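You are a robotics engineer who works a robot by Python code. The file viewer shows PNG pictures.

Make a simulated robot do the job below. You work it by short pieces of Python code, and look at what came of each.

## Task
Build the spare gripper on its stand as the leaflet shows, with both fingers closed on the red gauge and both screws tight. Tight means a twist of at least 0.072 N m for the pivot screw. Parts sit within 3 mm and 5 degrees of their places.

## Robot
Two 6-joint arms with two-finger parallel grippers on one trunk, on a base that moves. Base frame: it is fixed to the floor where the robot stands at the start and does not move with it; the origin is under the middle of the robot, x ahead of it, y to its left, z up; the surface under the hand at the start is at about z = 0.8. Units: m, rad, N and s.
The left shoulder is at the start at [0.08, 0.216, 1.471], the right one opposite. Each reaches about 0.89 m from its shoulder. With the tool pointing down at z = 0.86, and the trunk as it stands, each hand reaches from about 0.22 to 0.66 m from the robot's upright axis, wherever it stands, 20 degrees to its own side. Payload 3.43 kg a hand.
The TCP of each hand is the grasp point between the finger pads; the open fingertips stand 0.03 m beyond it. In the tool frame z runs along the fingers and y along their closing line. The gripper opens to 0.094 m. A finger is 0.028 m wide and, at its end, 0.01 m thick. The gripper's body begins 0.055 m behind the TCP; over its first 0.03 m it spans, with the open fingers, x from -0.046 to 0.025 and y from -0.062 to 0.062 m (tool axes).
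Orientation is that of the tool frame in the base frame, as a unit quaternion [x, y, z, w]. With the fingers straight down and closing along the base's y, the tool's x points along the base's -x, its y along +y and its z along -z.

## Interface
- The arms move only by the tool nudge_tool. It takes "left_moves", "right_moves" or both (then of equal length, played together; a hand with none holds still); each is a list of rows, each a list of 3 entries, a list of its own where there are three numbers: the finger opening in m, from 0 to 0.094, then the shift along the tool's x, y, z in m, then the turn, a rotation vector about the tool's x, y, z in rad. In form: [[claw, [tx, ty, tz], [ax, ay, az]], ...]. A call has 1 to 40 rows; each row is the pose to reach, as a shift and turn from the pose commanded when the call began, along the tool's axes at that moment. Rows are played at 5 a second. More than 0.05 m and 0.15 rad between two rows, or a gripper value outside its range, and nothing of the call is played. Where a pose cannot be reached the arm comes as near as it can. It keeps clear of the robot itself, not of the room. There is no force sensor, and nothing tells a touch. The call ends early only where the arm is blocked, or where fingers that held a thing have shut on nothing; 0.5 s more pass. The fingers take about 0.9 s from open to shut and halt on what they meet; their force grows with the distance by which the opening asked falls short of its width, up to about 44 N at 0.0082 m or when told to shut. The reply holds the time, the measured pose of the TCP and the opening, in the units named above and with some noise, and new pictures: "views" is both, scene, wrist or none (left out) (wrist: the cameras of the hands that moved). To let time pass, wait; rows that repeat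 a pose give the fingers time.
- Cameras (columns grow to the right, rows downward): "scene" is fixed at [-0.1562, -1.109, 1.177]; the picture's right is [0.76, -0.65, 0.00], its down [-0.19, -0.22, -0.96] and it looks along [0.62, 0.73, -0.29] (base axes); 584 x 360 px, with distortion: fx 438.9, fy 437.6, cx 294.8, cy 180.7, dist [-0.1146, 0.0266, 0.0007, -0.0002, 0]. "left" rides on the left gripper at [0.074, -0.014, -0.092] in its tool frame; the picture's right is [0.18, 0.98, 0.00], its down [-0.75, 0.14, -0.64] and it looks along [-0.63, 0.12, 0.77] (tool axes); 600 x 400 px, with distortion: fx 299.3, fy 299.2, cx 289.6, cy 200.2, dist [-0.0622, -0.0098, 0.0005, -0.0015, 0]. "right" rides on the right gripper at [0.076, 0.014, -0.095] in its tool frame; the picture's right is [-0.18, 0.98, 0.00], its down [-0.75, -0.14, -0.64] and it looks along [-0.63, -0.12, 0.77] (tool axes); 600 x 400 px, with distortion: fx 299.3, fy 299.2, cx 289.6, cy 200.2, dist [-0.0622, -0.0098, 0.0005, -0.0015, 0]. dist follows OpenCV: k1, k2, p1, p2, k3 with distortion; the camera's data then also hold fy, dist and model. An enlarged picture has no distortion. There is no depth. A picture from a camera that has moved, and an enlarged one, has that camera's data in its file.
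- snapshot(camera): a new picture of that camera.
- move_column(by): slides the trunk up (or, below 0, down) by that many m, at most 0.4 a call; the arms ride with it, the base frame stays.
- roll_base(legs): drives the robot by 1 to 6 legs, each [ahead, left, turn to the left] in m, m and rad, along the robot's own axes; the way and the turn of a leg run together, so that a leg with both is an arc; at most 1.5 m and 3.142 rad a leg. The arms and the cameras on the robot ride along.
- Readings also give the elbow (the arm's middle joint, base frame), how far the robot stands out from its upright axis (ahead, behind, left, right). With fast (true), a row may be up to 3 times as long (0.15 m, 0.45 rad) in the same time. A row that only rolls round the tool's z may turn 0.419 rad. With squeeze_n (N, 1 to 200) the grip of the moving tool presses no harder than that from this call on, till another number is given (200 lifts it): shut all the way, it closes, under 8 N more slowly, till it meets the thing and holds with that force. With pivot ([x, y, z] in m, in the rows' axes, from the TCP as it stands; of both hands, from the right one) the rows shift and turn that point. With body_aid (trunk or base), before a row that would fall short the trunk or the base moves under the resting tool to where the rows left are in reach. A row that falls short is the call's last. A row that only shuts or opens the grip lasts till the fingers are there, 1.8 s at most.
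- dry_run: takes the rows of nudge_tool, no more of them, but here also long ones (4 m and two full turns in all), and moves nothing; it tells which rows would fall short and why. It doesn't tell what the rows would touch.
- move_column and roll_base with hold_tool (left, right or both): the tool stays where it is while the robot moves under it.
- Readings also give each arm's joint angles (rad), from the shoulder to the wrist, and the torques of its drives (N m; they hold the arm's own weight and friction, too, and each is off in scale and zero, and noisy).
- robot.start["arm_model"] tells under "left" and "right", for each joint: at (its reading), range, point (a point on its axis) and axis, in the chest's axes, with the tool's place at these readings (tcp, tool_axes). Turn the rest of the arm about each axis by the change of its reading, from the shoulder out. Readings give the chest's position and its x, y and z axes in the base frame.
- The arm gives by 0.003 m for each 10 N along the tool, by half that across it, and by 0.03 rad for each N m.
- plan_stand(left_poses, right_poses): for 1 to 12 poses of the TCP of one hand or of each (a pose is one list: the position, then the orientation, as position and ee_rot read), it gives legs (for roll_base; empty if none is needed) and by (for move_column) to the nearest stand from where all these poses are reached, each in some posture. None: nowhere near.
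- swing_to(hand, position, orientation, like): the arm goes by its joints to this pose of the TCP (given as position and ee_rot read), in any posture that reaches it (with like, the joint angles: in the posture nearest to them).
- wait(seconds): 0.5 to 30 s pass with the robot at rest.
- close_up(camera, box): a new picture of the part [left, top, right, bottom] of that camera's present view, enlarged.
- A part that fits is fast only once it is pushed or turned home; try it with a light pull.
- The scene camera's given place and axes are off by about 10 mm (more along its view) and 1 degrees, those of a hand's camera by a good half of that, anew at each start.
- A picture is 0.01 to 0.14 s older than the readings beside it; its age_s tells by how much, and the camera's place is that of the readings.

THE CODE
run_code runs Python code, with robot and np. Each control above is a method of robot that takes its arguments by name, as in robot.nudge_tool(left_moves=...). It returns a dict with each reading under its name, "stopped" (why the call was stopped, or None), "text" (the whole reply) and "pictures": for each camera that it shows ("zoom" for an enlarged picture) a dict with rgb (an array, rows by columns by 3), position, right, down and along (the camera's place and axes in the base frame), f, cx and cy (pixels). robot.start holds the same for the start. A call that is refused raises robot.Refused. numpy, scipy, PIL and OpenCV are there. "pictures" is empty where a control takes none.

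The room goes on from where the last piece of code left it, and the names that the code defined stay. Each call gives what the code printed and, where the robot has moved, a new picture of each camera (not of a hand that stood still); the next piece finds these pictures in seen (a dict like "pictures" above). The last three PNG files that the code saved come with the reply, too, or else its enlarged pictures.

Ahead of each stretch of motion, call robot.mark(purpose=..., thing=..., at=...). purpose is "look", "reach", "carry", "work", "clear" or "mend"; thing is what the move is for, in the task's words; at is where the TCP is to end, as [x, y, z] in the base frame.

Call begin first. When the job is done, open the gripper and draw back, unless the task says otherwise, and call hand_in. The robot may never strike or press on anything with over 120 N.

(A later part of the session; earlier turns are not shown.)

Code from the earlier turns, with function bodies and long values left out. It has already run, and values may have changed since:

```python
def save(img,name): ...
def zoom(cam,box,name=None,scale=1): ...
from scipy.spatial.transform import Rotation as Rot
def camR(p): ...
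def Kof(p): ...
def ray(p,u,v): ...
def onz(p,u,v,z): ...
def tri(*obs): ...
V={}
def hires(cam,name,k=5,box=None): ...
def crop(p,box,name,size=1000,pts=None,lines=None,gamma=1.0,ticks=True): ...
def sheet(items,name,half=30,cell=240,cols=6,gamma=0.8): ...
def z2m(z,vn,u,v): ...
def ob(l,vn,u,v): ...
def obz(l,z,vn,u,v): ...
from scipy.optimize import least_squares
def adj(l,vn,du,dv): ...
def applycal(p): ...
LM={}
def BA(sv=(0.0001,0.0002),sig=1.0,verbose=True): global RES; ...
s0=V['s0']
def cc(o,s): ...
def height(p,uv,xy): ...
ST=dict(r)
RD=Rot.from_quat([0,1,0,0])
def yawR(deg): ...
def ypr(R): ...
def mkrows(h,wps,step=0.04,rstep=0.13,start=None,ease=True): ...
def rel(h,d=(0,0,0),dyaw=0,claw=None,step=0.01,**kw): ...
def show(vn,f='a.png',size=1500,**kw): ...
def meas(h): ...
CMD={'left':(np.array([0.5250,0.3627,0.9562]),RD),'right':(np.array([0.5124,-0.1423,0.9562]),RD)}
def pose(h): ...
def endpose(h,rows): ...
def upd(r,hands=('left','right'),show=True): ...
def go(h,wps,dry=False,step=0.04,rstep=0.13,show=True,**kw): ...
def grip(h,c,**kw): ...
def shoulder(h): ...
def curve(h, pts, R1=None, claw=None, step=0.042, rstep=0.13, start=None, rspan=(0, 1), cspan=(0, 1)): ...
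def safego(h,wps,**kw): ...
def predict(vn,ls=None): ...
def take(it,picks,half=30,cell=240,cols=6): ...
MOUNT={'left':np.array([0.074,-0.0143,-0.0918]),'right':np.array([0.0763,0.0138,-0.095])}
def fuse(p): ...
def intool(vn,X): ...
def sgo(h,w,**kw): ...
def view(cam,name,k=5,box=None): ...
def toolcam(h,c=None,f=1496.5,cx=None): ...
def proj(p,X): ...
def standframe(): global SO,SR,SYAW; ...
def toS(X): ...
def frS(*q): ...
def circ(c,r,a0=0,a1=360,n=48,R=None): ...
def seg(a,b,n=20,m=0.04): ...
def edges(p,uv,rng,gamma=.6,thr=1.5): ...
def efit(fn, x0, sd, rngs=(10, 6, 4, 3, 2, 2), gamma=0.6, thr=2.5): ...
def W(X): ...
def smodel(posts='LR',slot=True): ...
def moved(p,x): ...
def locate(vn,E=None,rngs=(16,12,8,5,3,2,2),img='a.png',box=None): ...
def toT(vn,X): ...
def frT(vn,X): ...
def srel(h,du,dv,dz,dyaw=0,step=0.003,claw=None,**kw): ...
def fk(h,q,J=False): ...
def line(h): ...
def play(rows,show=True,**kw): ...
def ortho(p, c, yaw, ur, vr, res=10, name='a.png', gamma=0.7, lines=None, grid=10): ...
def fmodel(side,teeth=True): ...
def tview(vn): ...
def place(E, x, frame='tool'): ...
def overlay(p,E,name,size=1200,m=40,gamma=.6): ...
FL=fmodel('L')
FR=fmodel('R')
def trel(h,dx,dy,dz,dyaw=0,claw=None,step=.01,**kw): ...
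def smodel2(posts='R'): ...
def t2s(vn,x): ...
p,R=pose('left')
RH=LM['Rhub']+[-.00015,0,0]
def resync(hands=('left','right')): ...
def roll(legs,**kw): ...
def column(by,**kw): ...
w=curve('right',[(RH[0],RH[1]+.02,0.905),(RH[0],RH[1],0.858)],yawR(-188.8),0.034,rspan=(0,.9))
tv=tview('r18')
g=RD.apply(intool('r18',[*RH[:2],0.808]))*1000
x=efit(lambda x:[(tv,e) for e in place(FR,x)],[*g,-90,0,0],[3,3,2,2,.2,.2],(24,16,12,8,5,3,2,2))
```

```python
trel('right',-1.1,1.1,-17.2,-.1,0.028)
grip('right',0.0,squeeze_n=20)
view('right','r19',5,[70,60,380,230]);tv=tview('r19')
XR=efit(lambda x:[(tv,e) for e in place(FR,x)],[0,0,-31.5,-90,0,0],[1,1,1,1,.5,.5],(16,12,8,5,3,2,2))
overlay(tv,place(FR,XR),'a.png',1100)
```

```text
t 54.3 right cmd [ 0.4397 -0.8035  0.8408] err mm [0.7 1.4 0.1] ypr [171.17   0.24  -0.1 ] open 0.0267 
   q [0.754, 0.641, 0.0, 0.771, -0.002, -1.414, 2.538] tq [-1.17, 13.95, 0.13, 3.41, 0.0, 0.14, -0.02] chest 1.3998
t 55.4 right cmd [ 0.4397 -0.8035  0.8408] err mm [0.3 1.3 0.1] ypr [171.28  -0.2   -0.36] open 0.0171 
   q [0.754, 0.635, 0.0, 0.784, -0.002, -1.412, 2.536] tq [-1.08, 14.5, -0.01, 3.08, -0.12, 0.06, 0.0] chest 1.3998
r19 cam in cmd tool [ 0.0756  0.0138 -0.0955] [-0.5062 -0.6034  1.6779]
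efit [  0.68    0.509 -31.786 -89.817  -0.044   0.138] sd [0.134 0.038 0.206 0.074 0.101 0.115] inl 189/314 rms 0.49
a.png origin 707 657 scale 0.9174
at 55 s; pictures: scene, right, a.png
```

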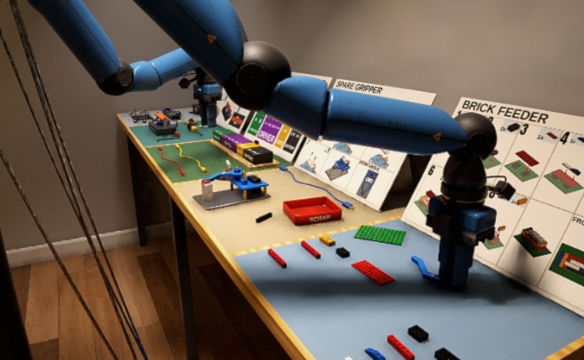

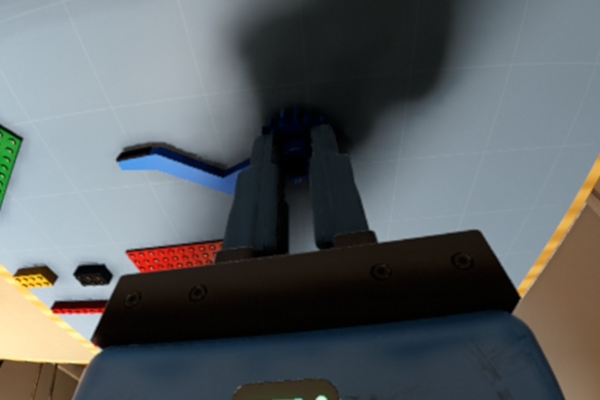

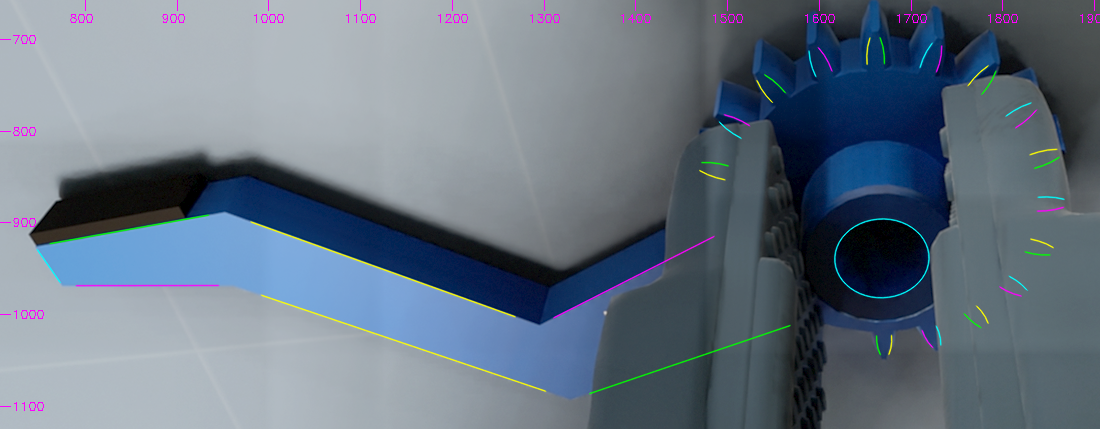

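```python
robot.mark(purpose='carry',thing='right finger',at=frS(-.5,-19.3,53).tolist())
sgo('right',curve('right',[(0.4397,-0.8035,0.915),frS(0,-45,92),frS(-.5,-19.3,88),frS(-.5,-19.3,78)],yawR(SYAW-90+0.9),rspan=(.12,.85)))
view('right','r20');view('scene','s20',6,[190,130,290,220])
locate('r20',smodel2('L'),(30,22,16,12,8,5,3,2,2),img=None)
x0=t2s('r20',XR);print(x0)
x=efit(lambda x:[(V['r20'],e) for e in place(FR,x,'stand')],x0,[1,1,1,1,.5,.5],(8,5,3,2,2))
x=efit(lambda x:[(V['r20'],e) for e in place(FR,x,'stand')]+[(V['s20'],e) for e in place(FR[:7],x,'stand')],x0,[1,1,1,1,.5,.5],(8,5,3,2,2))
xl=efit(lambda x:[(V['r20'],e) for e in place(FL,x,'stand')],[0,20,21,180,0,0],[1,1,1,1,.5,.5],(12,8,5,3,2,2))
overlay(V['r20'],place(FR,x,'stand')+place(FL,xl,'stand')+smodel2('L'),'a.png',1400);overlay(V['s20'],place(FR[:8],x,'stand')+smodel2('L'),'b.png',1000,20)
```

```text
t 59.5 right cmd [ 0.4205 -0.246   0.9165] err mm [ 0.4 -1.6 -1.2] ypr [-98.76  -0.01   0.16] open 0.0171 
   q [-0.435, 0.197, 0.0, 1.702, 0.002, -1.899, 2.152] tq [-0.49, 9.05, 0.16, 3.48, 0.04, 0.22, -0.1] chest 1.3998
r20 cam in cmd tool [ 0.076   0.0143 -0.0938] [-0.5049 -0.607   1.6775]
efit [-0.976  0.824 -0.736  1.144 -0.145  1.724] sd [0.102 0.09  0.077 0.503 0.646 0.526] inl 155/220 rms 0.36
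r20 tcp in stand [ -0.81 -19.16  76.26] ypr [-89.03  -0.07   0.11] cmd [ -0.5 -19.3  78. ]
[  -0.2672  -19.7657   44.4775 -178.8493   -0.1854    0.0802]
efit [  -0.213  -19.618   44.762 -178.758   -0.377   -0.039] sd [0.036 0.13  0.198 0.072 0.114 0.132] inl 197/314 rms 0.51
efit [  -0.322  -19.947   44.3   -178.961   -0.113    0.147] sd [0.024 0.054 0.078 0.046 0.066 0.11 ] inl 348/458 rms 0.51
efit [  0.317  19.633  20.883 179.95   -0.034  -0.261] sd [0.021 0.037 0.148 0.027 0.095 0.158] inl 270/314 rms 0.52
a.png origin 706 -38 scale 0.9811
b.png origin 1406 1079 scale 2.3202
at 59 s; pictures: scene, right, a.png, b.png
```

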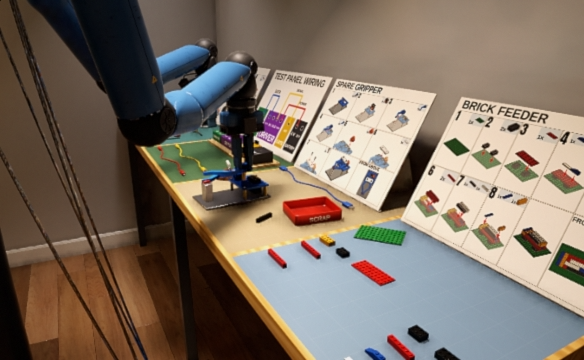

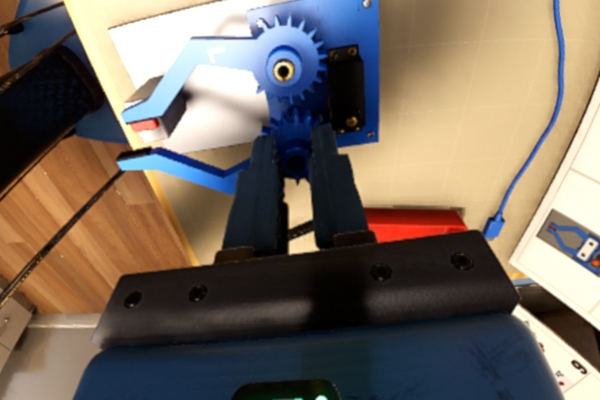

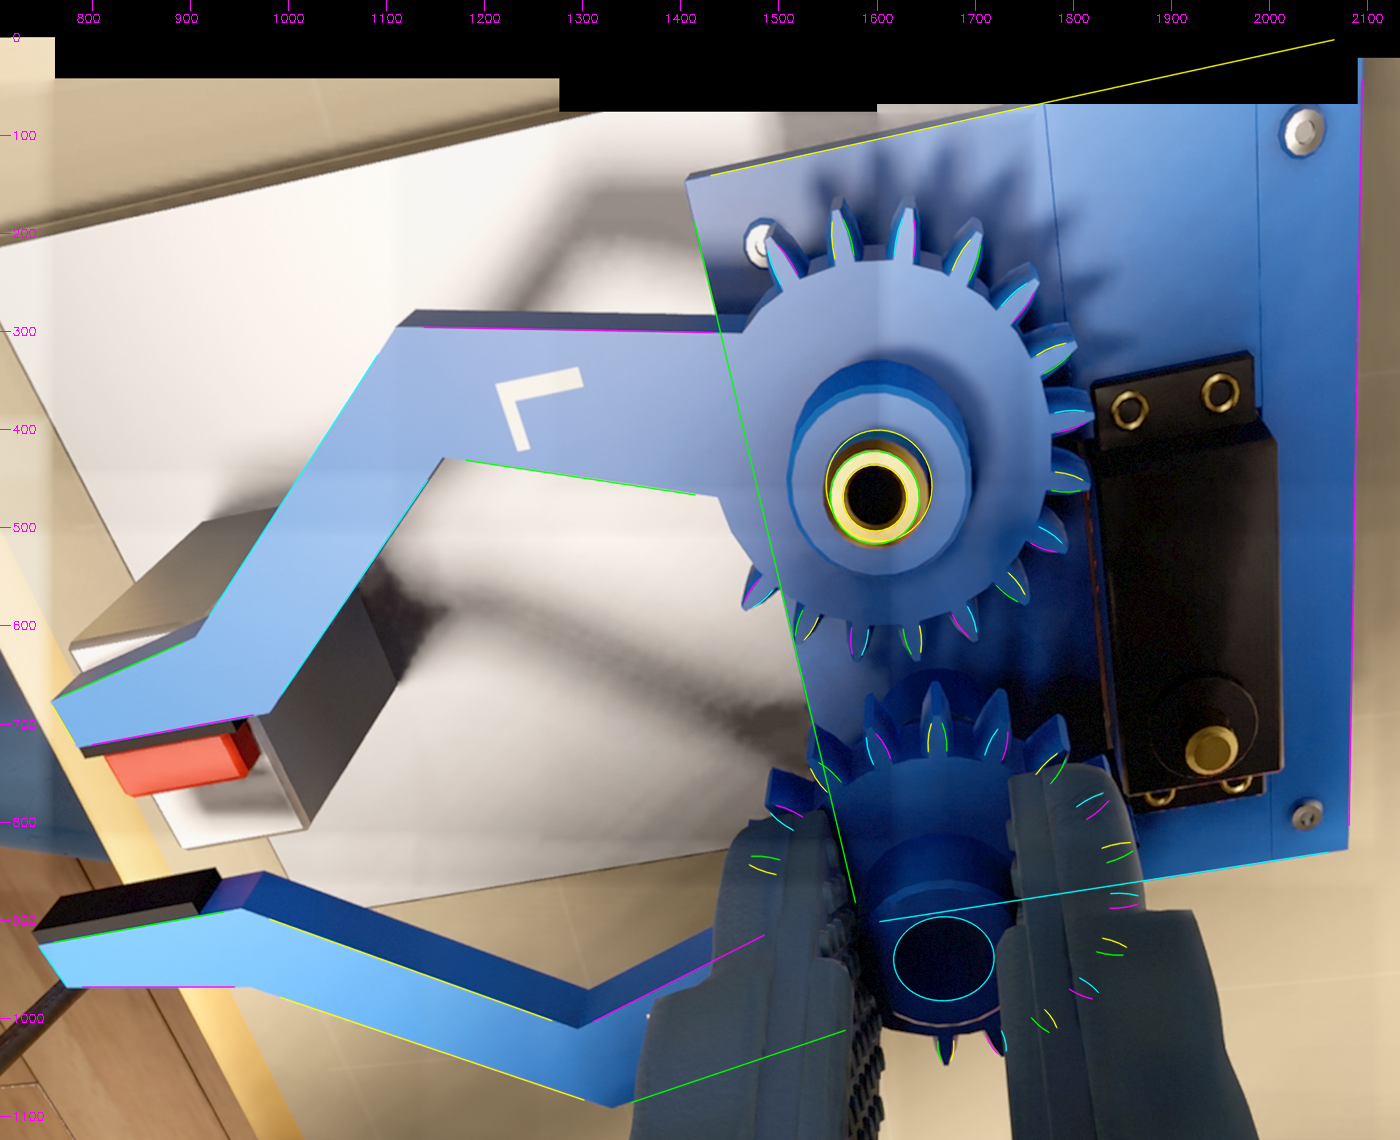

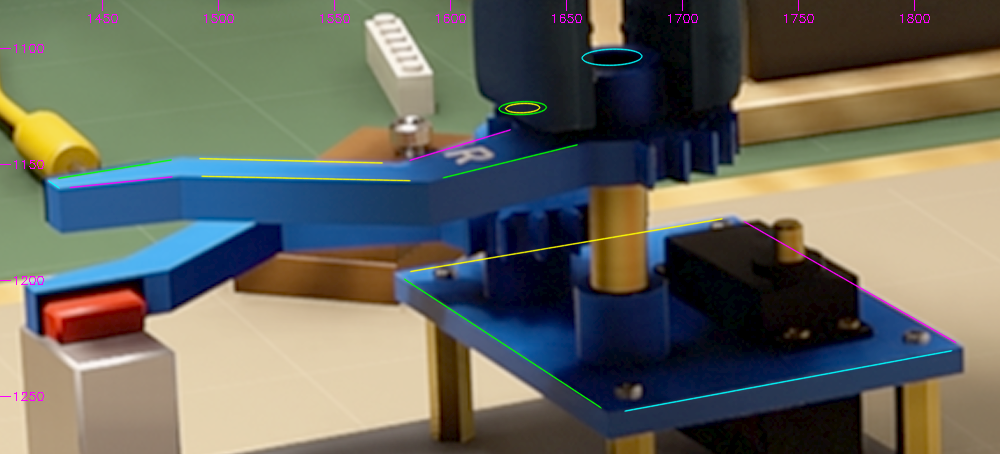

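```python
p,R=pose('right')
go('right',[(p+SR.apply([.0002,0,-.0055]),None,None,.002)])
view('right','r21',5,[90,0,420,220]);locate('r21',smodel2('L'),img=None)
x=efit(lambda x:[(V['r21'],e) for e in place(FR,x,'stand')],t2s('r21',XR),[1,1,1,1,.5,.5],(12,8,5,3,2,2));vn='r21'
if x[2]<41 and abs(x[4])<1 and abs(x[5])<1:
    p,R=pose('right');d=(x[2]-21)/1000
    go('right',[(p+[0,0,-d+.001],None,None,.004),(p+[0,0,-d-.0015],Rot.from_euler('z',-1.2,degrees=True)*R,None,.0013)])
    vn='r22';view('right',vn,5,[90,0,420,220]);locate(vn,smodel2('L'),img=None)
    x=efit(lambda x:[(V[vn],e) for e in place(FR,x,'stand')],t2s(vn,XR),[1,1,1,1,.5,.5],(12,8,5,3,2,2))
    xl=efit(lambda x:[(V[vn],e) for e in place(FL,x,'stand')],[0,20,21,180,0,0],[1,1,1,1,.5,.5],(12,8,5,3,2,2))
show(vn,'a.png',1300,gamma=.7)
```

```text
t 60.4 right cmd [ 0.4207 -0.2461  0.911 ] err mm [-0.2  0.4 -0.2] ypr [-98.76  -0.09   0.07] open 0.0171 
   q [-0.436, 0.195, 0.0, 1.691, 0.0, -1.885, 2.152] tq [-1.65, 8.88, 0.17, 3.07, 0.18, 0.16, -0.05] chest 1.3998
r21 cam in cmd tool [ 0.0766  0.0142 -0.0938] [-0.5063 -0.6088  1.6736]
efit [-0.526  0.475  0.332  1.042 -0.506  0.38 ] sd [0.103 0.086 0.083 0.501 0.678 0.513] inl 156/220 rms 0.39
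r21 tcp in stand [ -0.64 -18.7   72.37] ypr [-88.93   0.02  -0.  ] cmd [ -0.3 -19.3  72.5]
efit [  -0.06   -19.15    40.931 -178.663   -0.228    0.021] sd [0.038 0.137 0.208 0.074 0.112 0.117] inl 197/314 rms 0.54
t 62.1 right cmd [ 0.4207 -0.2461  0.8896] err mm [0.6 0.8 2.9] ypr [-99.82   0.    -0.  ] open 0.0171 
   q [-0.435, 0.188, 0.0, 1.639, 0.0, -1.827, 2.171] tq [-1.77, 8.16, 0.07, 2.17, -0.04, 0.26, 0.01] chest 1.4018
r22 cam in cmd tool [ 0.0772  0.0146 -0.0973] [-0.5072 -0.6082  1.6735]
efit [-1.119 -0.322  0.262  1.492 -0.238  1.177] sd [0.085 0.074 0.064 0.473 0.615 0.47 ] inl 155/220 rms 0.38
r22 tcp in stand [ -0.7  -18.94  53.44] ypr [-90.06  -0.    -0.  ] cmd [ -0.3  -19.3   51.07]
efit [  -0.347  -20.137   20.845 -180.164    0.334   -0.271] sd [0.044 0.145 0.225 0.078 0.122 0.111] inl 193/314 rms 0.52
efit [ -0.158  19.668  20.963 179.478   0.181  -0.448] sd [0.02  0.034 0.118 0.024 0.077 0.122] inl 261/314 rms 0.56
a.png origin 532 39 scale 0.7202
at 62 s; pictures: scene, right, a.png
```

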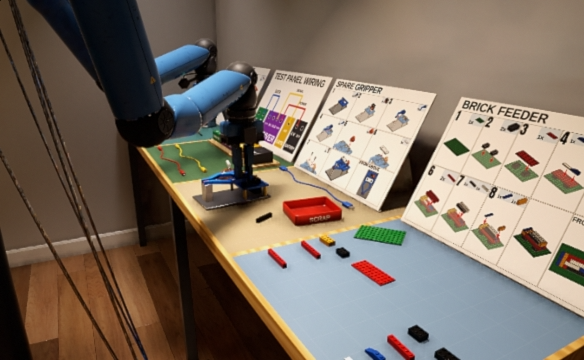

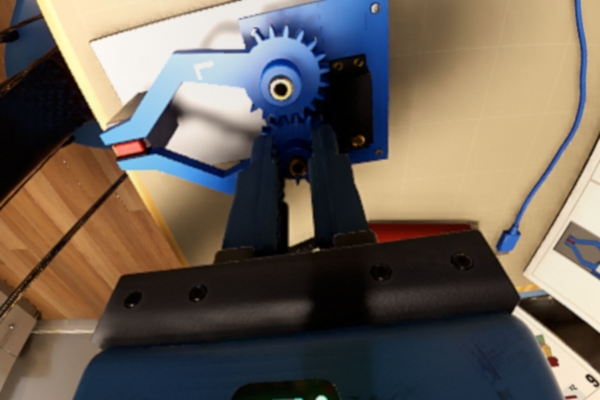

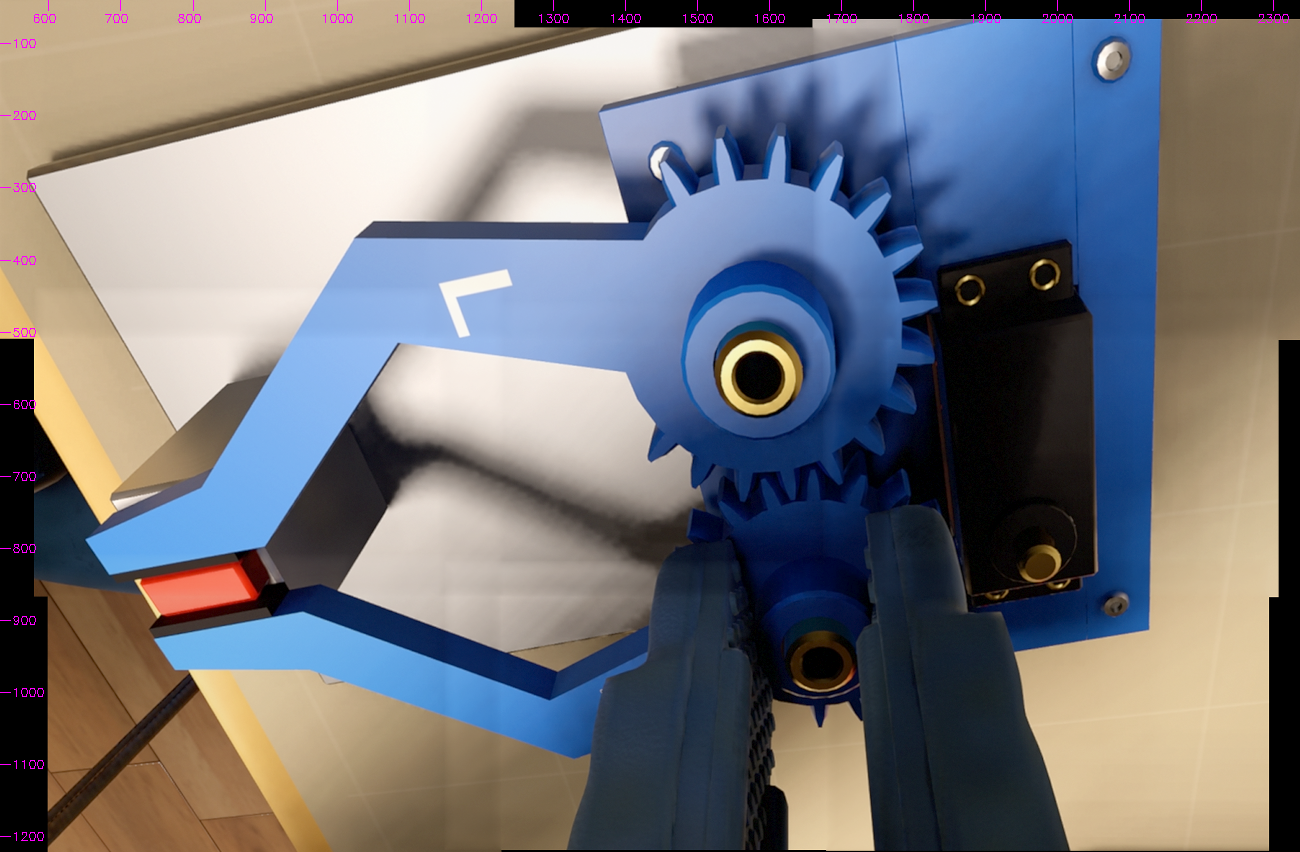

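```python
robot.mark(purpose='clear',thing='right finger',at=[0.47,-0.2,0.945])
p,R=pose('right')
go('right',[(p+SR.apply([.0001,.0002,.002]),Rot.from_euler('z',-.4,degrees=True)*R),(None,None,0.022),(None,None,0.03)],show=False)
sgo('right',curve('right',[frS(-.3,-19.2,100),(0.47,-0.2,0.945)],yawR(-70),rspan=(.4,1)))
view('right','r23');locate('r23',smodel2('LR'),(30,22,16,12,8,5,3,2,2),img=None)
xl=efit(lambda x:[(V['r23'],e) for e in place(FL,x,'stand')],[0,20,21,180,0,0],[.3,.3,.3,1,.3,.3],(12,8,5,3,2,2))
xr=efit(lambda x:[(V['r23'],e) for e in place(FR,x,'stand')],[0,-20,21,180,0,0],[.3,.3,.3,1,.3,.3],(12,8,5,3,2,2))
show('r23','a.png',1300)
a=cc((2394,810),.6998);zs4=zoom('scene',[170,110,220,142])
for n,p,q in[('hole1',(486,602),(740,354)),('hole2',(386,628),(931,357)),('pinion',(659,328),(184,498)),('sdtip',(280,409),(750,578)),('sdneck',(474,487),(595,452))]:
    print(n,tri((V['l18'],*a(*p)),(s0,*z2m(zs4,'s0',q[0]/2,q[1]/2))))
crop(V['l0'],[2150,700,3200,1400],'b.png',1050,gamma=.7)
```

```text
t 65.7 right cmd [ 0.47  -0.2    0.945] err mm [ 1.3 -1.1 -0.5] ypr [-69.8    0.23  -0.12] open 0.0302 
   q [-0.478, 0.393, 0.0, 1.511, 0.0, -1.906, 1.693] tq [-1.32, 11.87, 0.07, 3.26, -0.08, 0.02, -0.07] chest 1.4004
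r23 cam in cmd tool [ 0.0758  0.0132 -0.0942] [-0.5055 -0.6075  1.6749]
efit [-0.83   0.571 -0.347  0.112 -0.338  0.934] sd [0.148 0.149 0.113 0.71  0.679 0.574] inl 216/280 rms 0.45
r23 tcp in stand [ 40.49  34.48 105.57] ypr [-60.21  -0.02   0.01] cmd [ 40.57  34.36 106.52]
efit [ -0.103  19.707  21.128 179.548  -0.115  -0.284] sd [0.023 0.066 0.139 0.038 0.078 0.127] inl 287/314 rms 0.47
efit [ -0.252 -20.094  20.961 179.687   0.016   0.025] sd [0.033 0.128 0.175 0.071 0.096 0.103] inl 242/314 rms 0.50
a.png origin 0 0 scale 0.387
hole1 (array([0.8106, 0.6505, 0.8077]), [0.00012, 0.00012])
hole2 (array([0.8387, 0.6219, 0.8078]), [0.00027, 0.00027])
pinion (array([0.635 , 0.5445, 0.8175]), [0.00067, 0.00067])
sdtip (array([0.7068, 0.4649, 0.8054]), [2e-05, 2e-05])
sdneck (array([0.7322, 0.569 , 0.8099]), [0.00018, 0.00018])
b.png origin 2150 700 scale 1.0
at 66 s; pictures: scene, right, a.png, b.png
```

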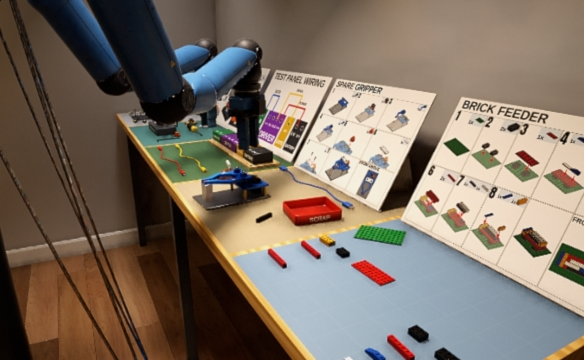

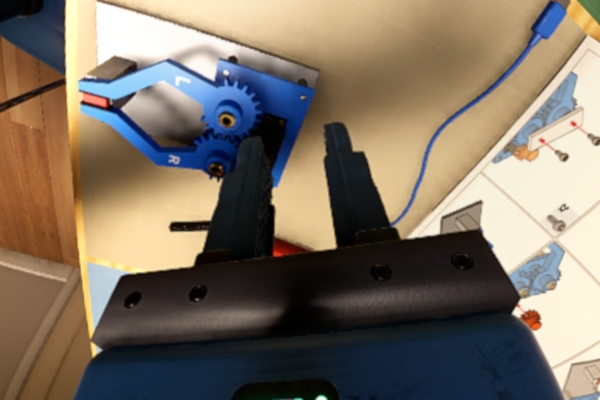

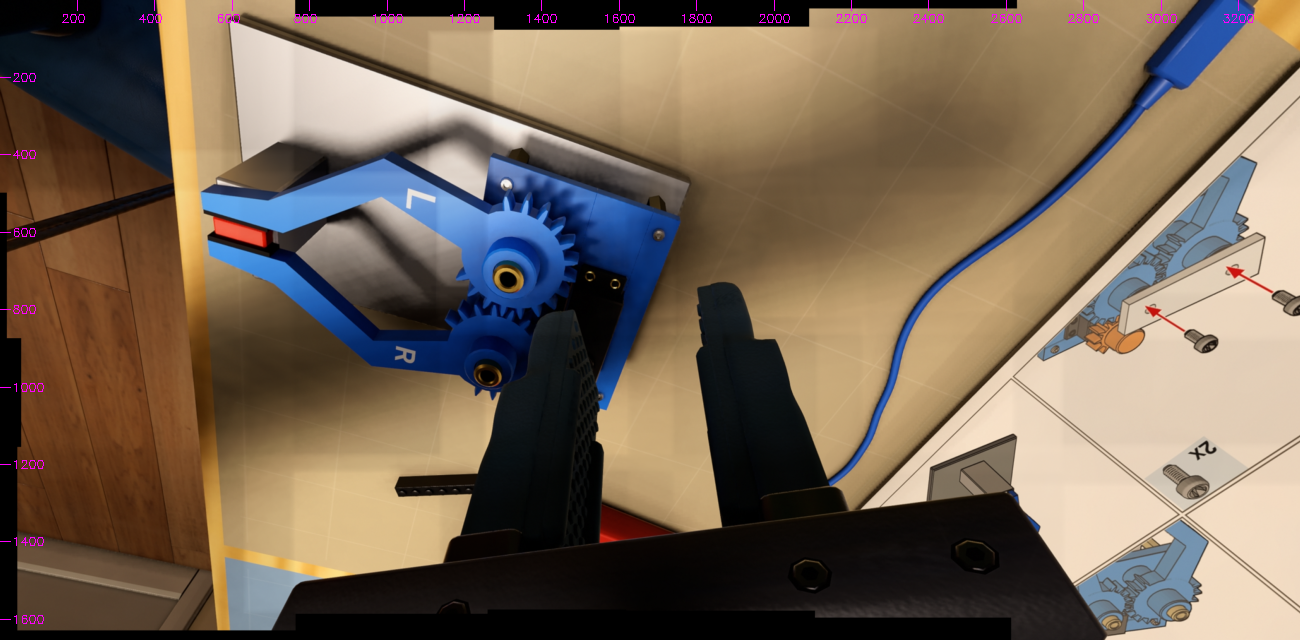

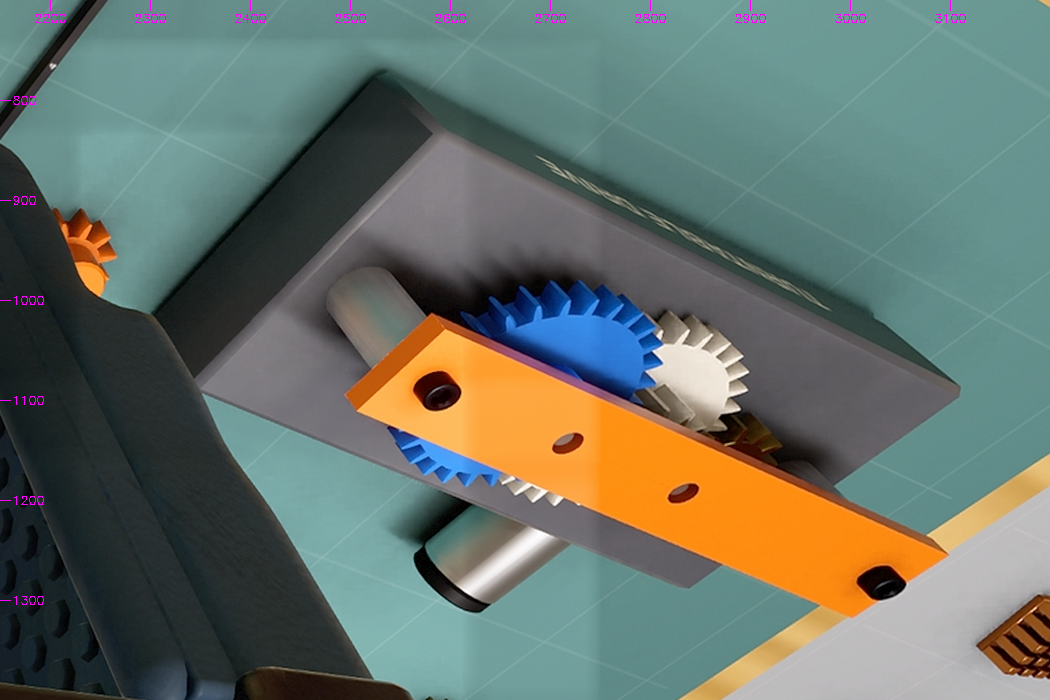

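```python
BU=np.array([np.cos(np.radians(-13.4)),np.sin(np.radians(-13.4))]);BV=np.array([-BU[1],BU[0]])
def uv(X): return np.array([np.array(X)[:2]@BU,np.array(X)[:2]@BV]).round(3)
print('leaflet foot',uv(onz(V['l18'],*a(200,640),.8)),uv(onz(V['l18'],*a(530,725),.8)),'lf',uv(LM['lf_br']),uv(LM['lf_mr']),LM['lf_br'][2],LM['lf_mr'][2])
print('block corner',onz(V['l0'],2350,1090,.833),'bar',onz(V['l0'],2508,1112,.87),onz(V['l0'],2594,1030,.87))
def leg_to(u,v,hd=np.radians(-13.4)):
    x,y,h=ST['robot x, y, heading'];d=u*BU+v*BV-[x,y];t=hd-h;a=-(h+t/2);k=1/np.sinc(t/2/np.pi)
    return [[float(k*(d[0]*np.cos(a)-d[1]*np.sin(a))),float(k*(d[0]*np.sin(a)+d[1]*np.cos(a))),float(t)]]
PIN=np.array([0.635,0.5445]);PLT=np.array([0.8247,0.6362])
robot.mark(purpose='reach',thing='pinion',at=[*PIN,0.839])
print(leg_to(.015,.55));roll(leg_to(.015,.55))
view('left','l24');view('right','r24');show('l24','a.png');show('r24','b.png')
```

```text
leaflet foot [0.724 0.744] [0.721 0.993] lf [ 0.707 -0.36 ] [ 0.75 -0.36] 0.8114985674359911 0.8864434053044973
block corner [0.6493 0.5825 0.833 ] bar [0.6233 0.5931 0.87  ] [0.5981 0.5984 0.87  ]
[[0.09409796032409155, 0.7574523772655907, -0.22787411976724015]]
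t 70.3 left cmd [0.7803 0.73   0.9461] err mm [-0.4 -0.   1. ] ypr [-13.09   0.1    0.13] open 0.0302 
   q [0.222, 0.475, 0.0, 1.382, 0.0, -1.859, -0.222] tq [-0.51, 15.69, -0.48, 4.69, -0.03, 0.02, -0.06] chest 1.4007
t 70.3 right cmd [0.6381 0.4326 0.9446] err mm [-0.1 -0.5  0.6] ypr [-82.62   0.    -0.  ] open 0.0302 
   q [-0.478, 0.393, 0.0, 1.513, 0.0, -1.906, 1.695] tq [-1.13, 11.4, 0.01, 3.56, 0.08, 0.23, -0.05] chest 1.4007
[0.139, 0.5418, -0.228] [0.627, 0.359, 0.376, 0.332] {}
l24 cam in cmd tool [ 0.0734 -0.0143 -0.091 ] [-0.5824 -0.4811  1.3262]
r24 cam in cmd tool [ 0.0768  0.014  -0.0944] [-0.5059 -0.6087  1.6774]
a.png origin 0 0 scale 0.4466
b.png origin 0 0 scale 0.4466
at 70 s; pictures: scene, right, left, a.png, b.png
```

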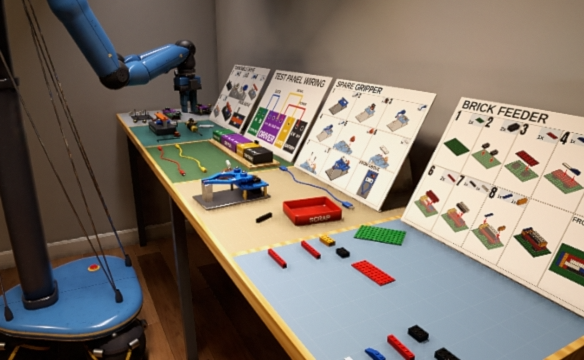

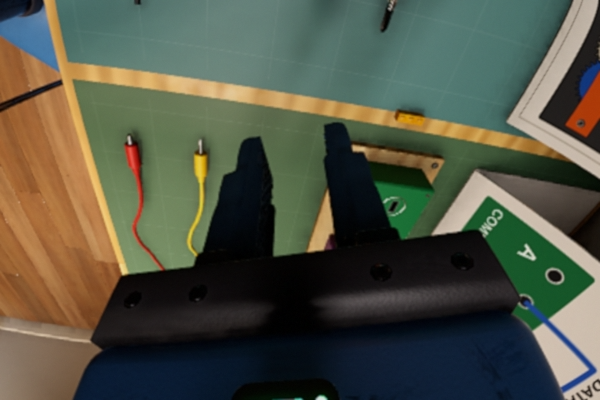

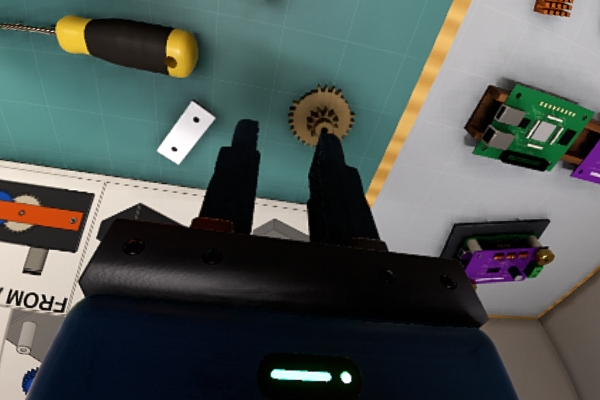

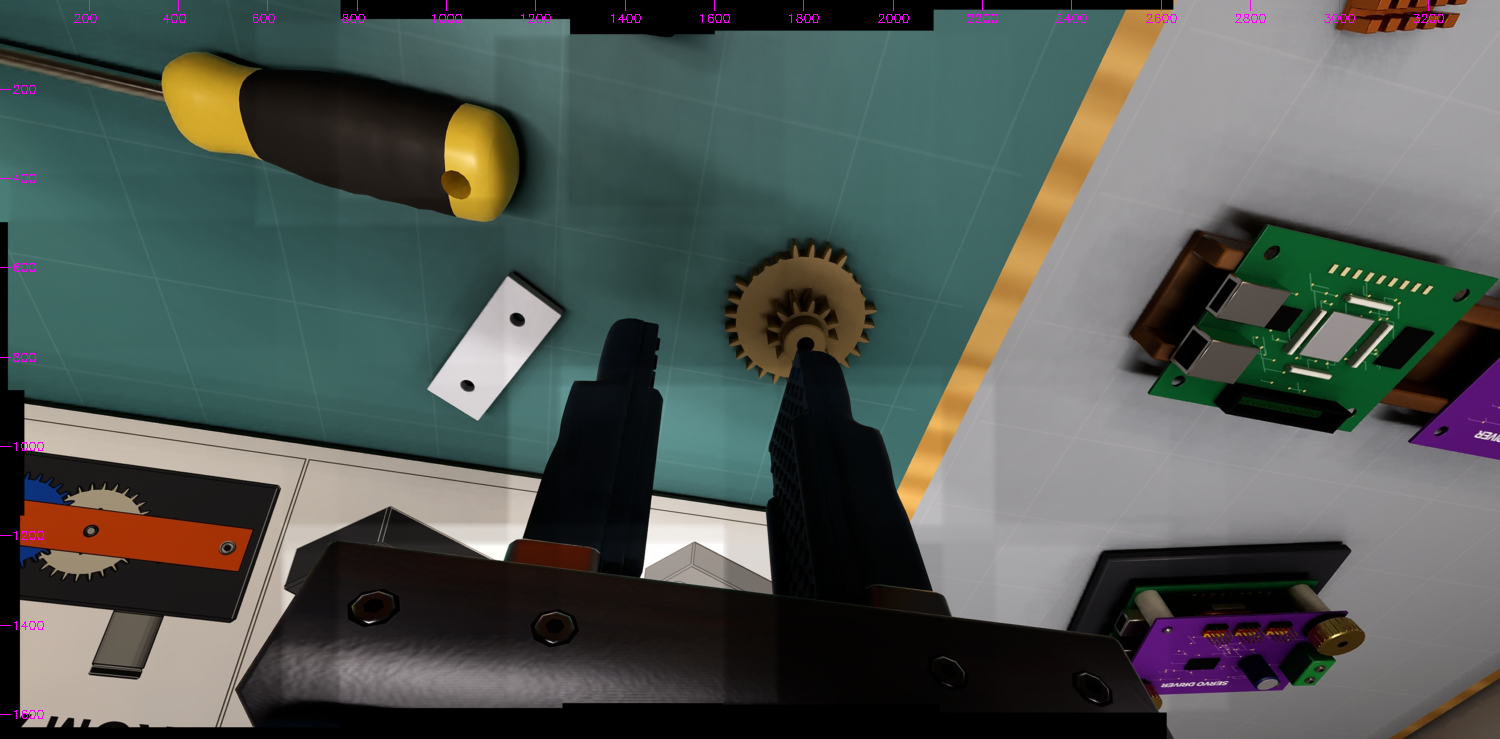

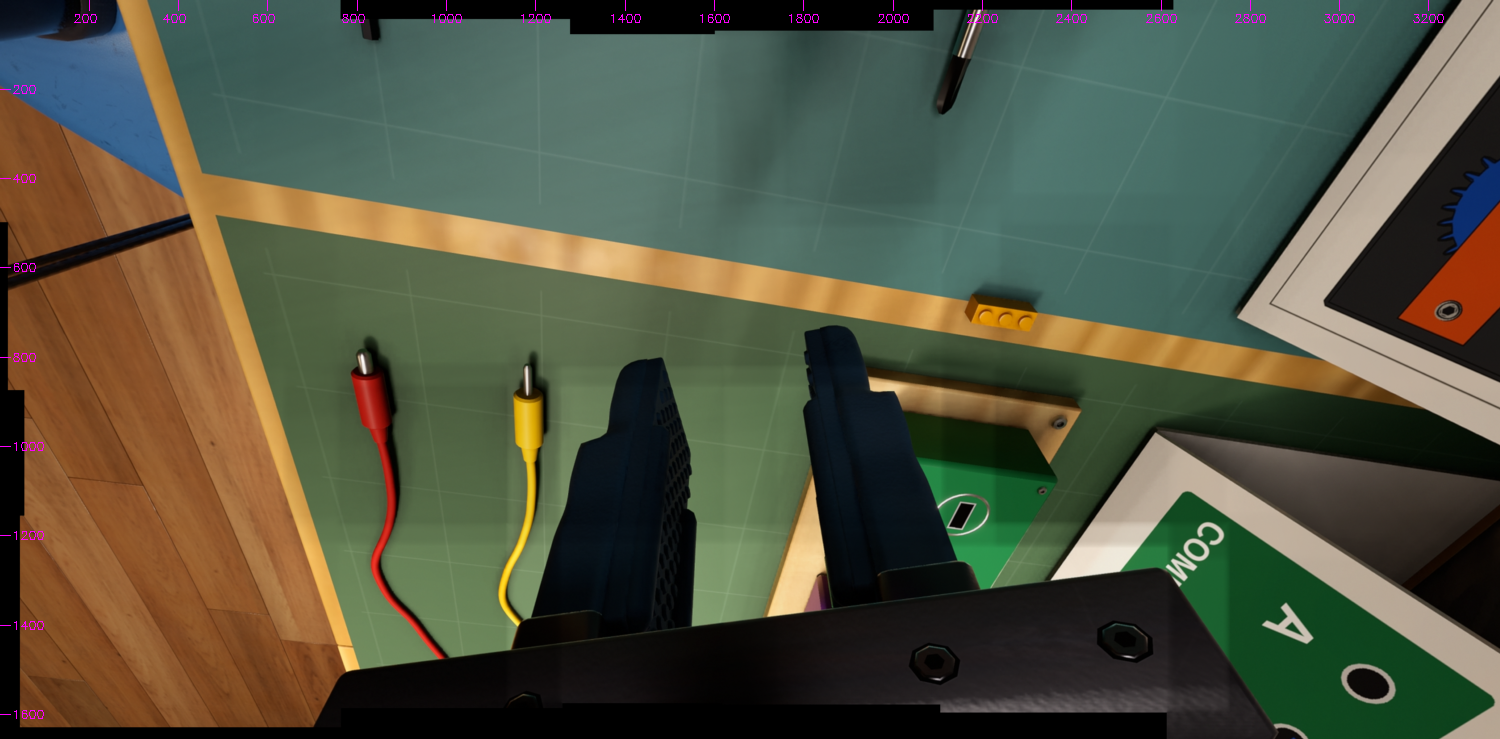

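```python
sgo('right',curve('right',[(0.635,0.535,0.915),(*PIN,0.86)],yawR(-100),0.03))
view('right','r25');tv=tview('r25');crop(tv,[1300,450,2050,1100],'a.png',1100,gamma=.6);show('r25','b.png',1100,gamma=.7)
print(RD.apply(intool('r25',[*PIN,0.808]))*1000)
```

```text
t 71.8 right cmd [0.635  0.5445 0.86  ] err mm [2.6 1.6 0.3] ypr [-100.14    0.     -0.  ] open 0.0302 
   q [-0.689, 0.494, 0.0, 1.087, 0.0, -1.583, 2.208] tq [-0.51, 12.89, 0.18, 3.33, -0.06, 0.1, 0.0] chest 1.4018
r25 cam in cmd tool [ 0.0778  0.0164 -0.0952] [-0.5031 -0.613   1.6776]
a.png origin 1300 450 scale 1.4667
b.png origin 0 0 scale 0.3275
[  1.4435  -1.8887 -52.2   ]
at 72 s; pictures: scene, right, a.png, b.png
```

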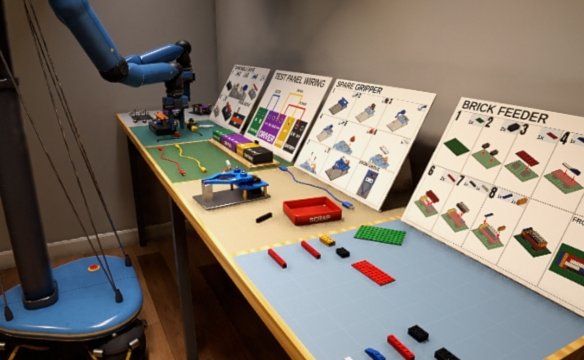

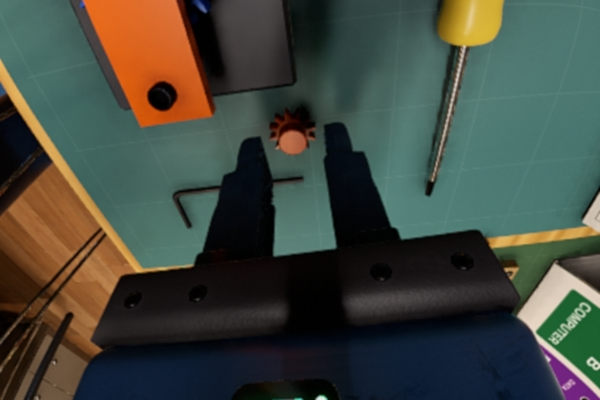

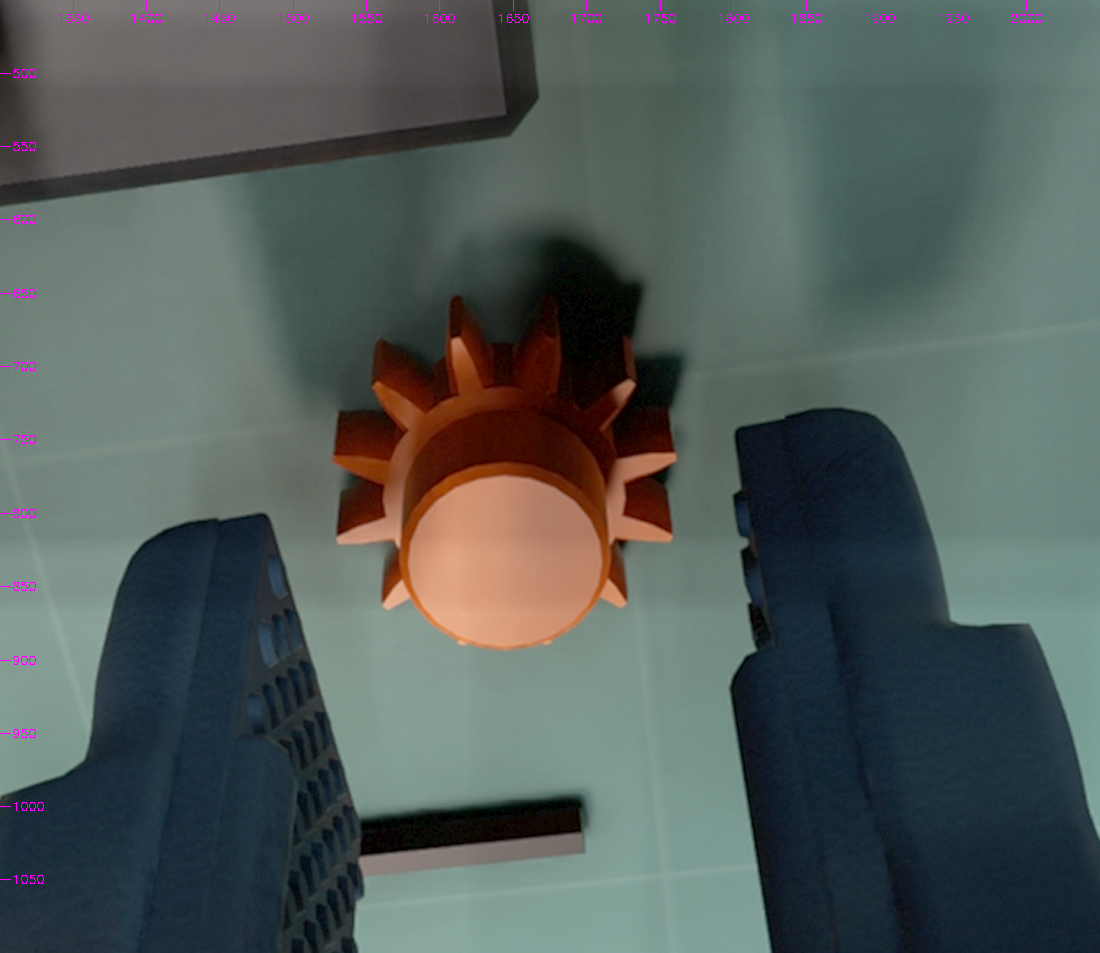

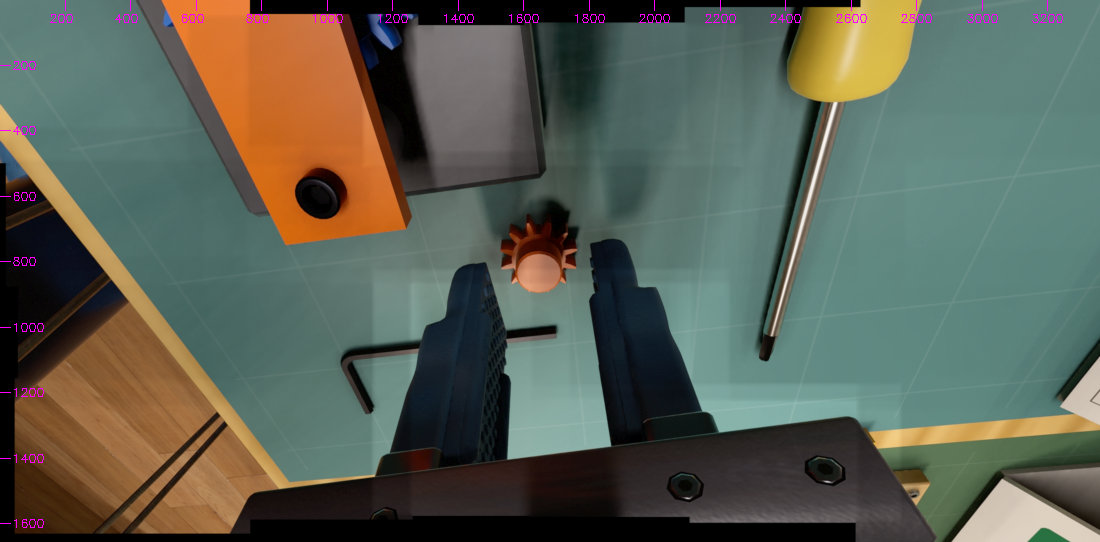

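```python
def up(p,u,v,z):  # point in upright tool axes (mm) at height z
    return RD.apply(onz(p,u,v,-z/1000))*1000
a=cc((1300,450),1.4667)
T=np.array([up(tv,*a(*q),-52.2) for q in[(455,338),(546,335),(374,386),(333,462),(337,542),(384,607),(634,380),(676,457),(671,540),(625,604)]])
s=least_squares(lambda c:np.linalg.norm(T[:,:2]-c[:2],axis=1)-c[2],[0,0,14]);print(s.x,s.fun.round(2));ang=np.degrees(np.arctan2(T[:,1]-s.x[1],T[:,0]-s.x[0]));print(ang%30)
for z in(-42.2,-42.7,-43.2):print(up(tv,*a(504,562),z),up(tv,*a(409,562),z))
print(up(tv,*a(457,296),-60.2),T[0])
def pmodel(h=10,r=7.35):
    E=[circ((0,0,h),r,n=60)]
    for a in range(0,360,30):
        R=Rot.from_euler('z',a,degrees=True)
        for k in(-1,1):E.append(R.apply([(10,1.3*k,0),(11,1.12*k,0),(12,.9*k,0),(13,.52*k,0)]))
    return E
x=efit(lambda x:[(tv,e) for e in place(pmodel(*x[6:]),x)],[*s.x[:2],-52.2,np.mean(ang%30)-30,0,0,10,7.35],[1,1,.3,2,.1,.1,1,.5],(6,4,3,2,2))
overlay(tv,place(pmodel(*x[6:]),x),'a.png',700)
```

```text
[ 0.0961 -1.53   13.8246] [ 0.01  0.03 -0.07 -0.09  0.09  0.05  0.09 -0.06  0.   -0.05]
[4.6818 6.2164 5.2656 5.5235 4.8679 3.9174 4.289  3.669  3.1941 4.6871]
[  0.0128  -1.6517 -42.2   ] [ -1.3897  -8.6659 -42.2   ]
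[  0.2957  -1.7014 -42.7   ] [ -1.1117  -8.7396 -42.7   ]
[  0.5786  -1.751  -43.2   ] [ -0.8336  -8.8133 -43.2   ]
[-13.4866  -2.6048 -60.2   ] [-13.6878  -2.6588 -52.2   ]
efit [  0.107  -1.669 -52.179 -25.811  -0.007  -0.004  10.276   7.409] sd [0.153 0.041 0.283 0.144 0.098 0.094 0.089 0.027] inl 87/156 rms 0.54
a.png origin 1491 645 scale 2.3179
at 72 s; pictures: a.png
```

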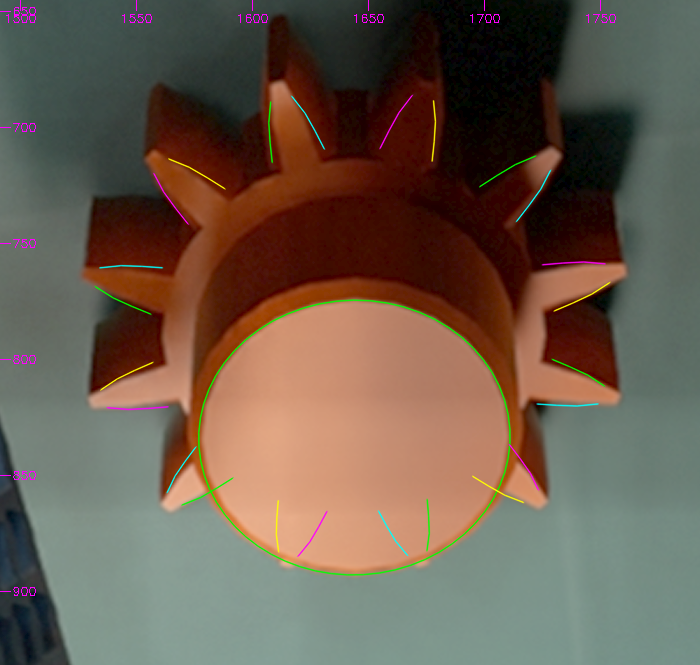

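```python
PM=pmodel(10.2,7.41)
trel('right',0,-1.5,-20.7,4.2,0.026)
grip('right',0.0,squeeze_n=25)
view('right','r26',5,[220,80,380,220]);tv=tview('r26')
XP=efit(lambda x:[(tv,e) for e in place(PM,x)],[0,0,-31.5,0,0,0],[1,1,.7,2,.2,.2],(16,12,8,5,3,2,2))
overlay(tv,place(PM,XP),'a.png',700,gamma=.5)
if 0.013<ST['right_opening']<0.017:
    robot.mark(purpose='carry',thing='pinion',at=frS(32.4,-20,53).tolist())
    p,R=pose('right');sgo('right',curve('right',[p+[0,0,.075],(0.60,0.36,0.94)],yawR(-13.4),rspan=(.3,1)))
    robot.mark(purpose='reach',thing='cover plate',at=[*PLT,0.832])
    sgo('left',curve('left',[(PLT[0]-.003,PLT[1]+.005,0.905),(*PLT,0.853)],yawR(-45.5),0.042))
    view('left','l27');show('l27','b.png',1100);crop(V['l27'],[1250,450,2000,1150],'c.png',1050,gamma=.7)
```

```text
t 72.8 right cmd [0.6335 0.5448 0.8393] err mm [ 1.4  1.4 -0.4] ypr [-96.16   0.25  -0.07] open 0.0273 
   q [-0.691, 0.501, 0.0, 1.007, 0.0, -1.515, 2.142] tq [-0.69, 12.7, 0.02, 3.7, 0.0, 0.19, -0.08] chest 1.4018
t 74.1 right cmd [0.6335 0.5448 0.8393] err mm [1.3 2.1 0.3] ypr [-95.75   0.07   0.25] open 0.0149 
   q [-0.689, 0.496, 0.0, 1.019, 0.003, -1.513, 2.131] tq [-0.53, 12.25, -0.18, 3.37, 0.07, 0.23, -0.1] chest 1.4018
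r26 cam in cmd tool [ 0.0782  0.0153 -0.0942] [-0.5023 -0.6073  1.6733]
efit [  0.106   0.41  -31.916  -0.543   0.031  -0.006] sd [0.199 0.046 0.299 0.175 0.16  0.155] inl 74/156 rms 0.50
a.png origin 1502 728 scale 2.1538
t 78.0 right cmd [0.6  0.36 0.94] err mm [ 0.6  1.2 -0.1] ypr [-13.55  -0.01   0.11] open 0.0149 
   q [-0.339, 0.248, 0.0, 1.71, 0.002, -1.957, 0.346] tq [-0.62, 10.27, -0.04, 3.25, 0.08, 0.25, -0.04] chest 1.4018
t 79.7 left cmd [0.8247 0.6362 0.853 ] err mm [-0.4  0.9 -0.7] ypr [-45.64   0.19  -0.17] open 0.0409 
   q [0.056, 0.686, 0.0, 0.73, 0.003, -1.419, -0.627] tq [-0.02, 18.48, -0.59, 4.99, 0.05, -0.03, -0.04] chest 1.4018
l27 cam in cmd tool [ 0.0751 -0.0131 -0.0916] [-0.5785 -0.4835  1.3279]
b.png origin 0 0 scale 0.3275
c.png origin 1250 450 scale 1.4
at 80 s; pictures: scene, right, left, a.png, b.png, c.png
```

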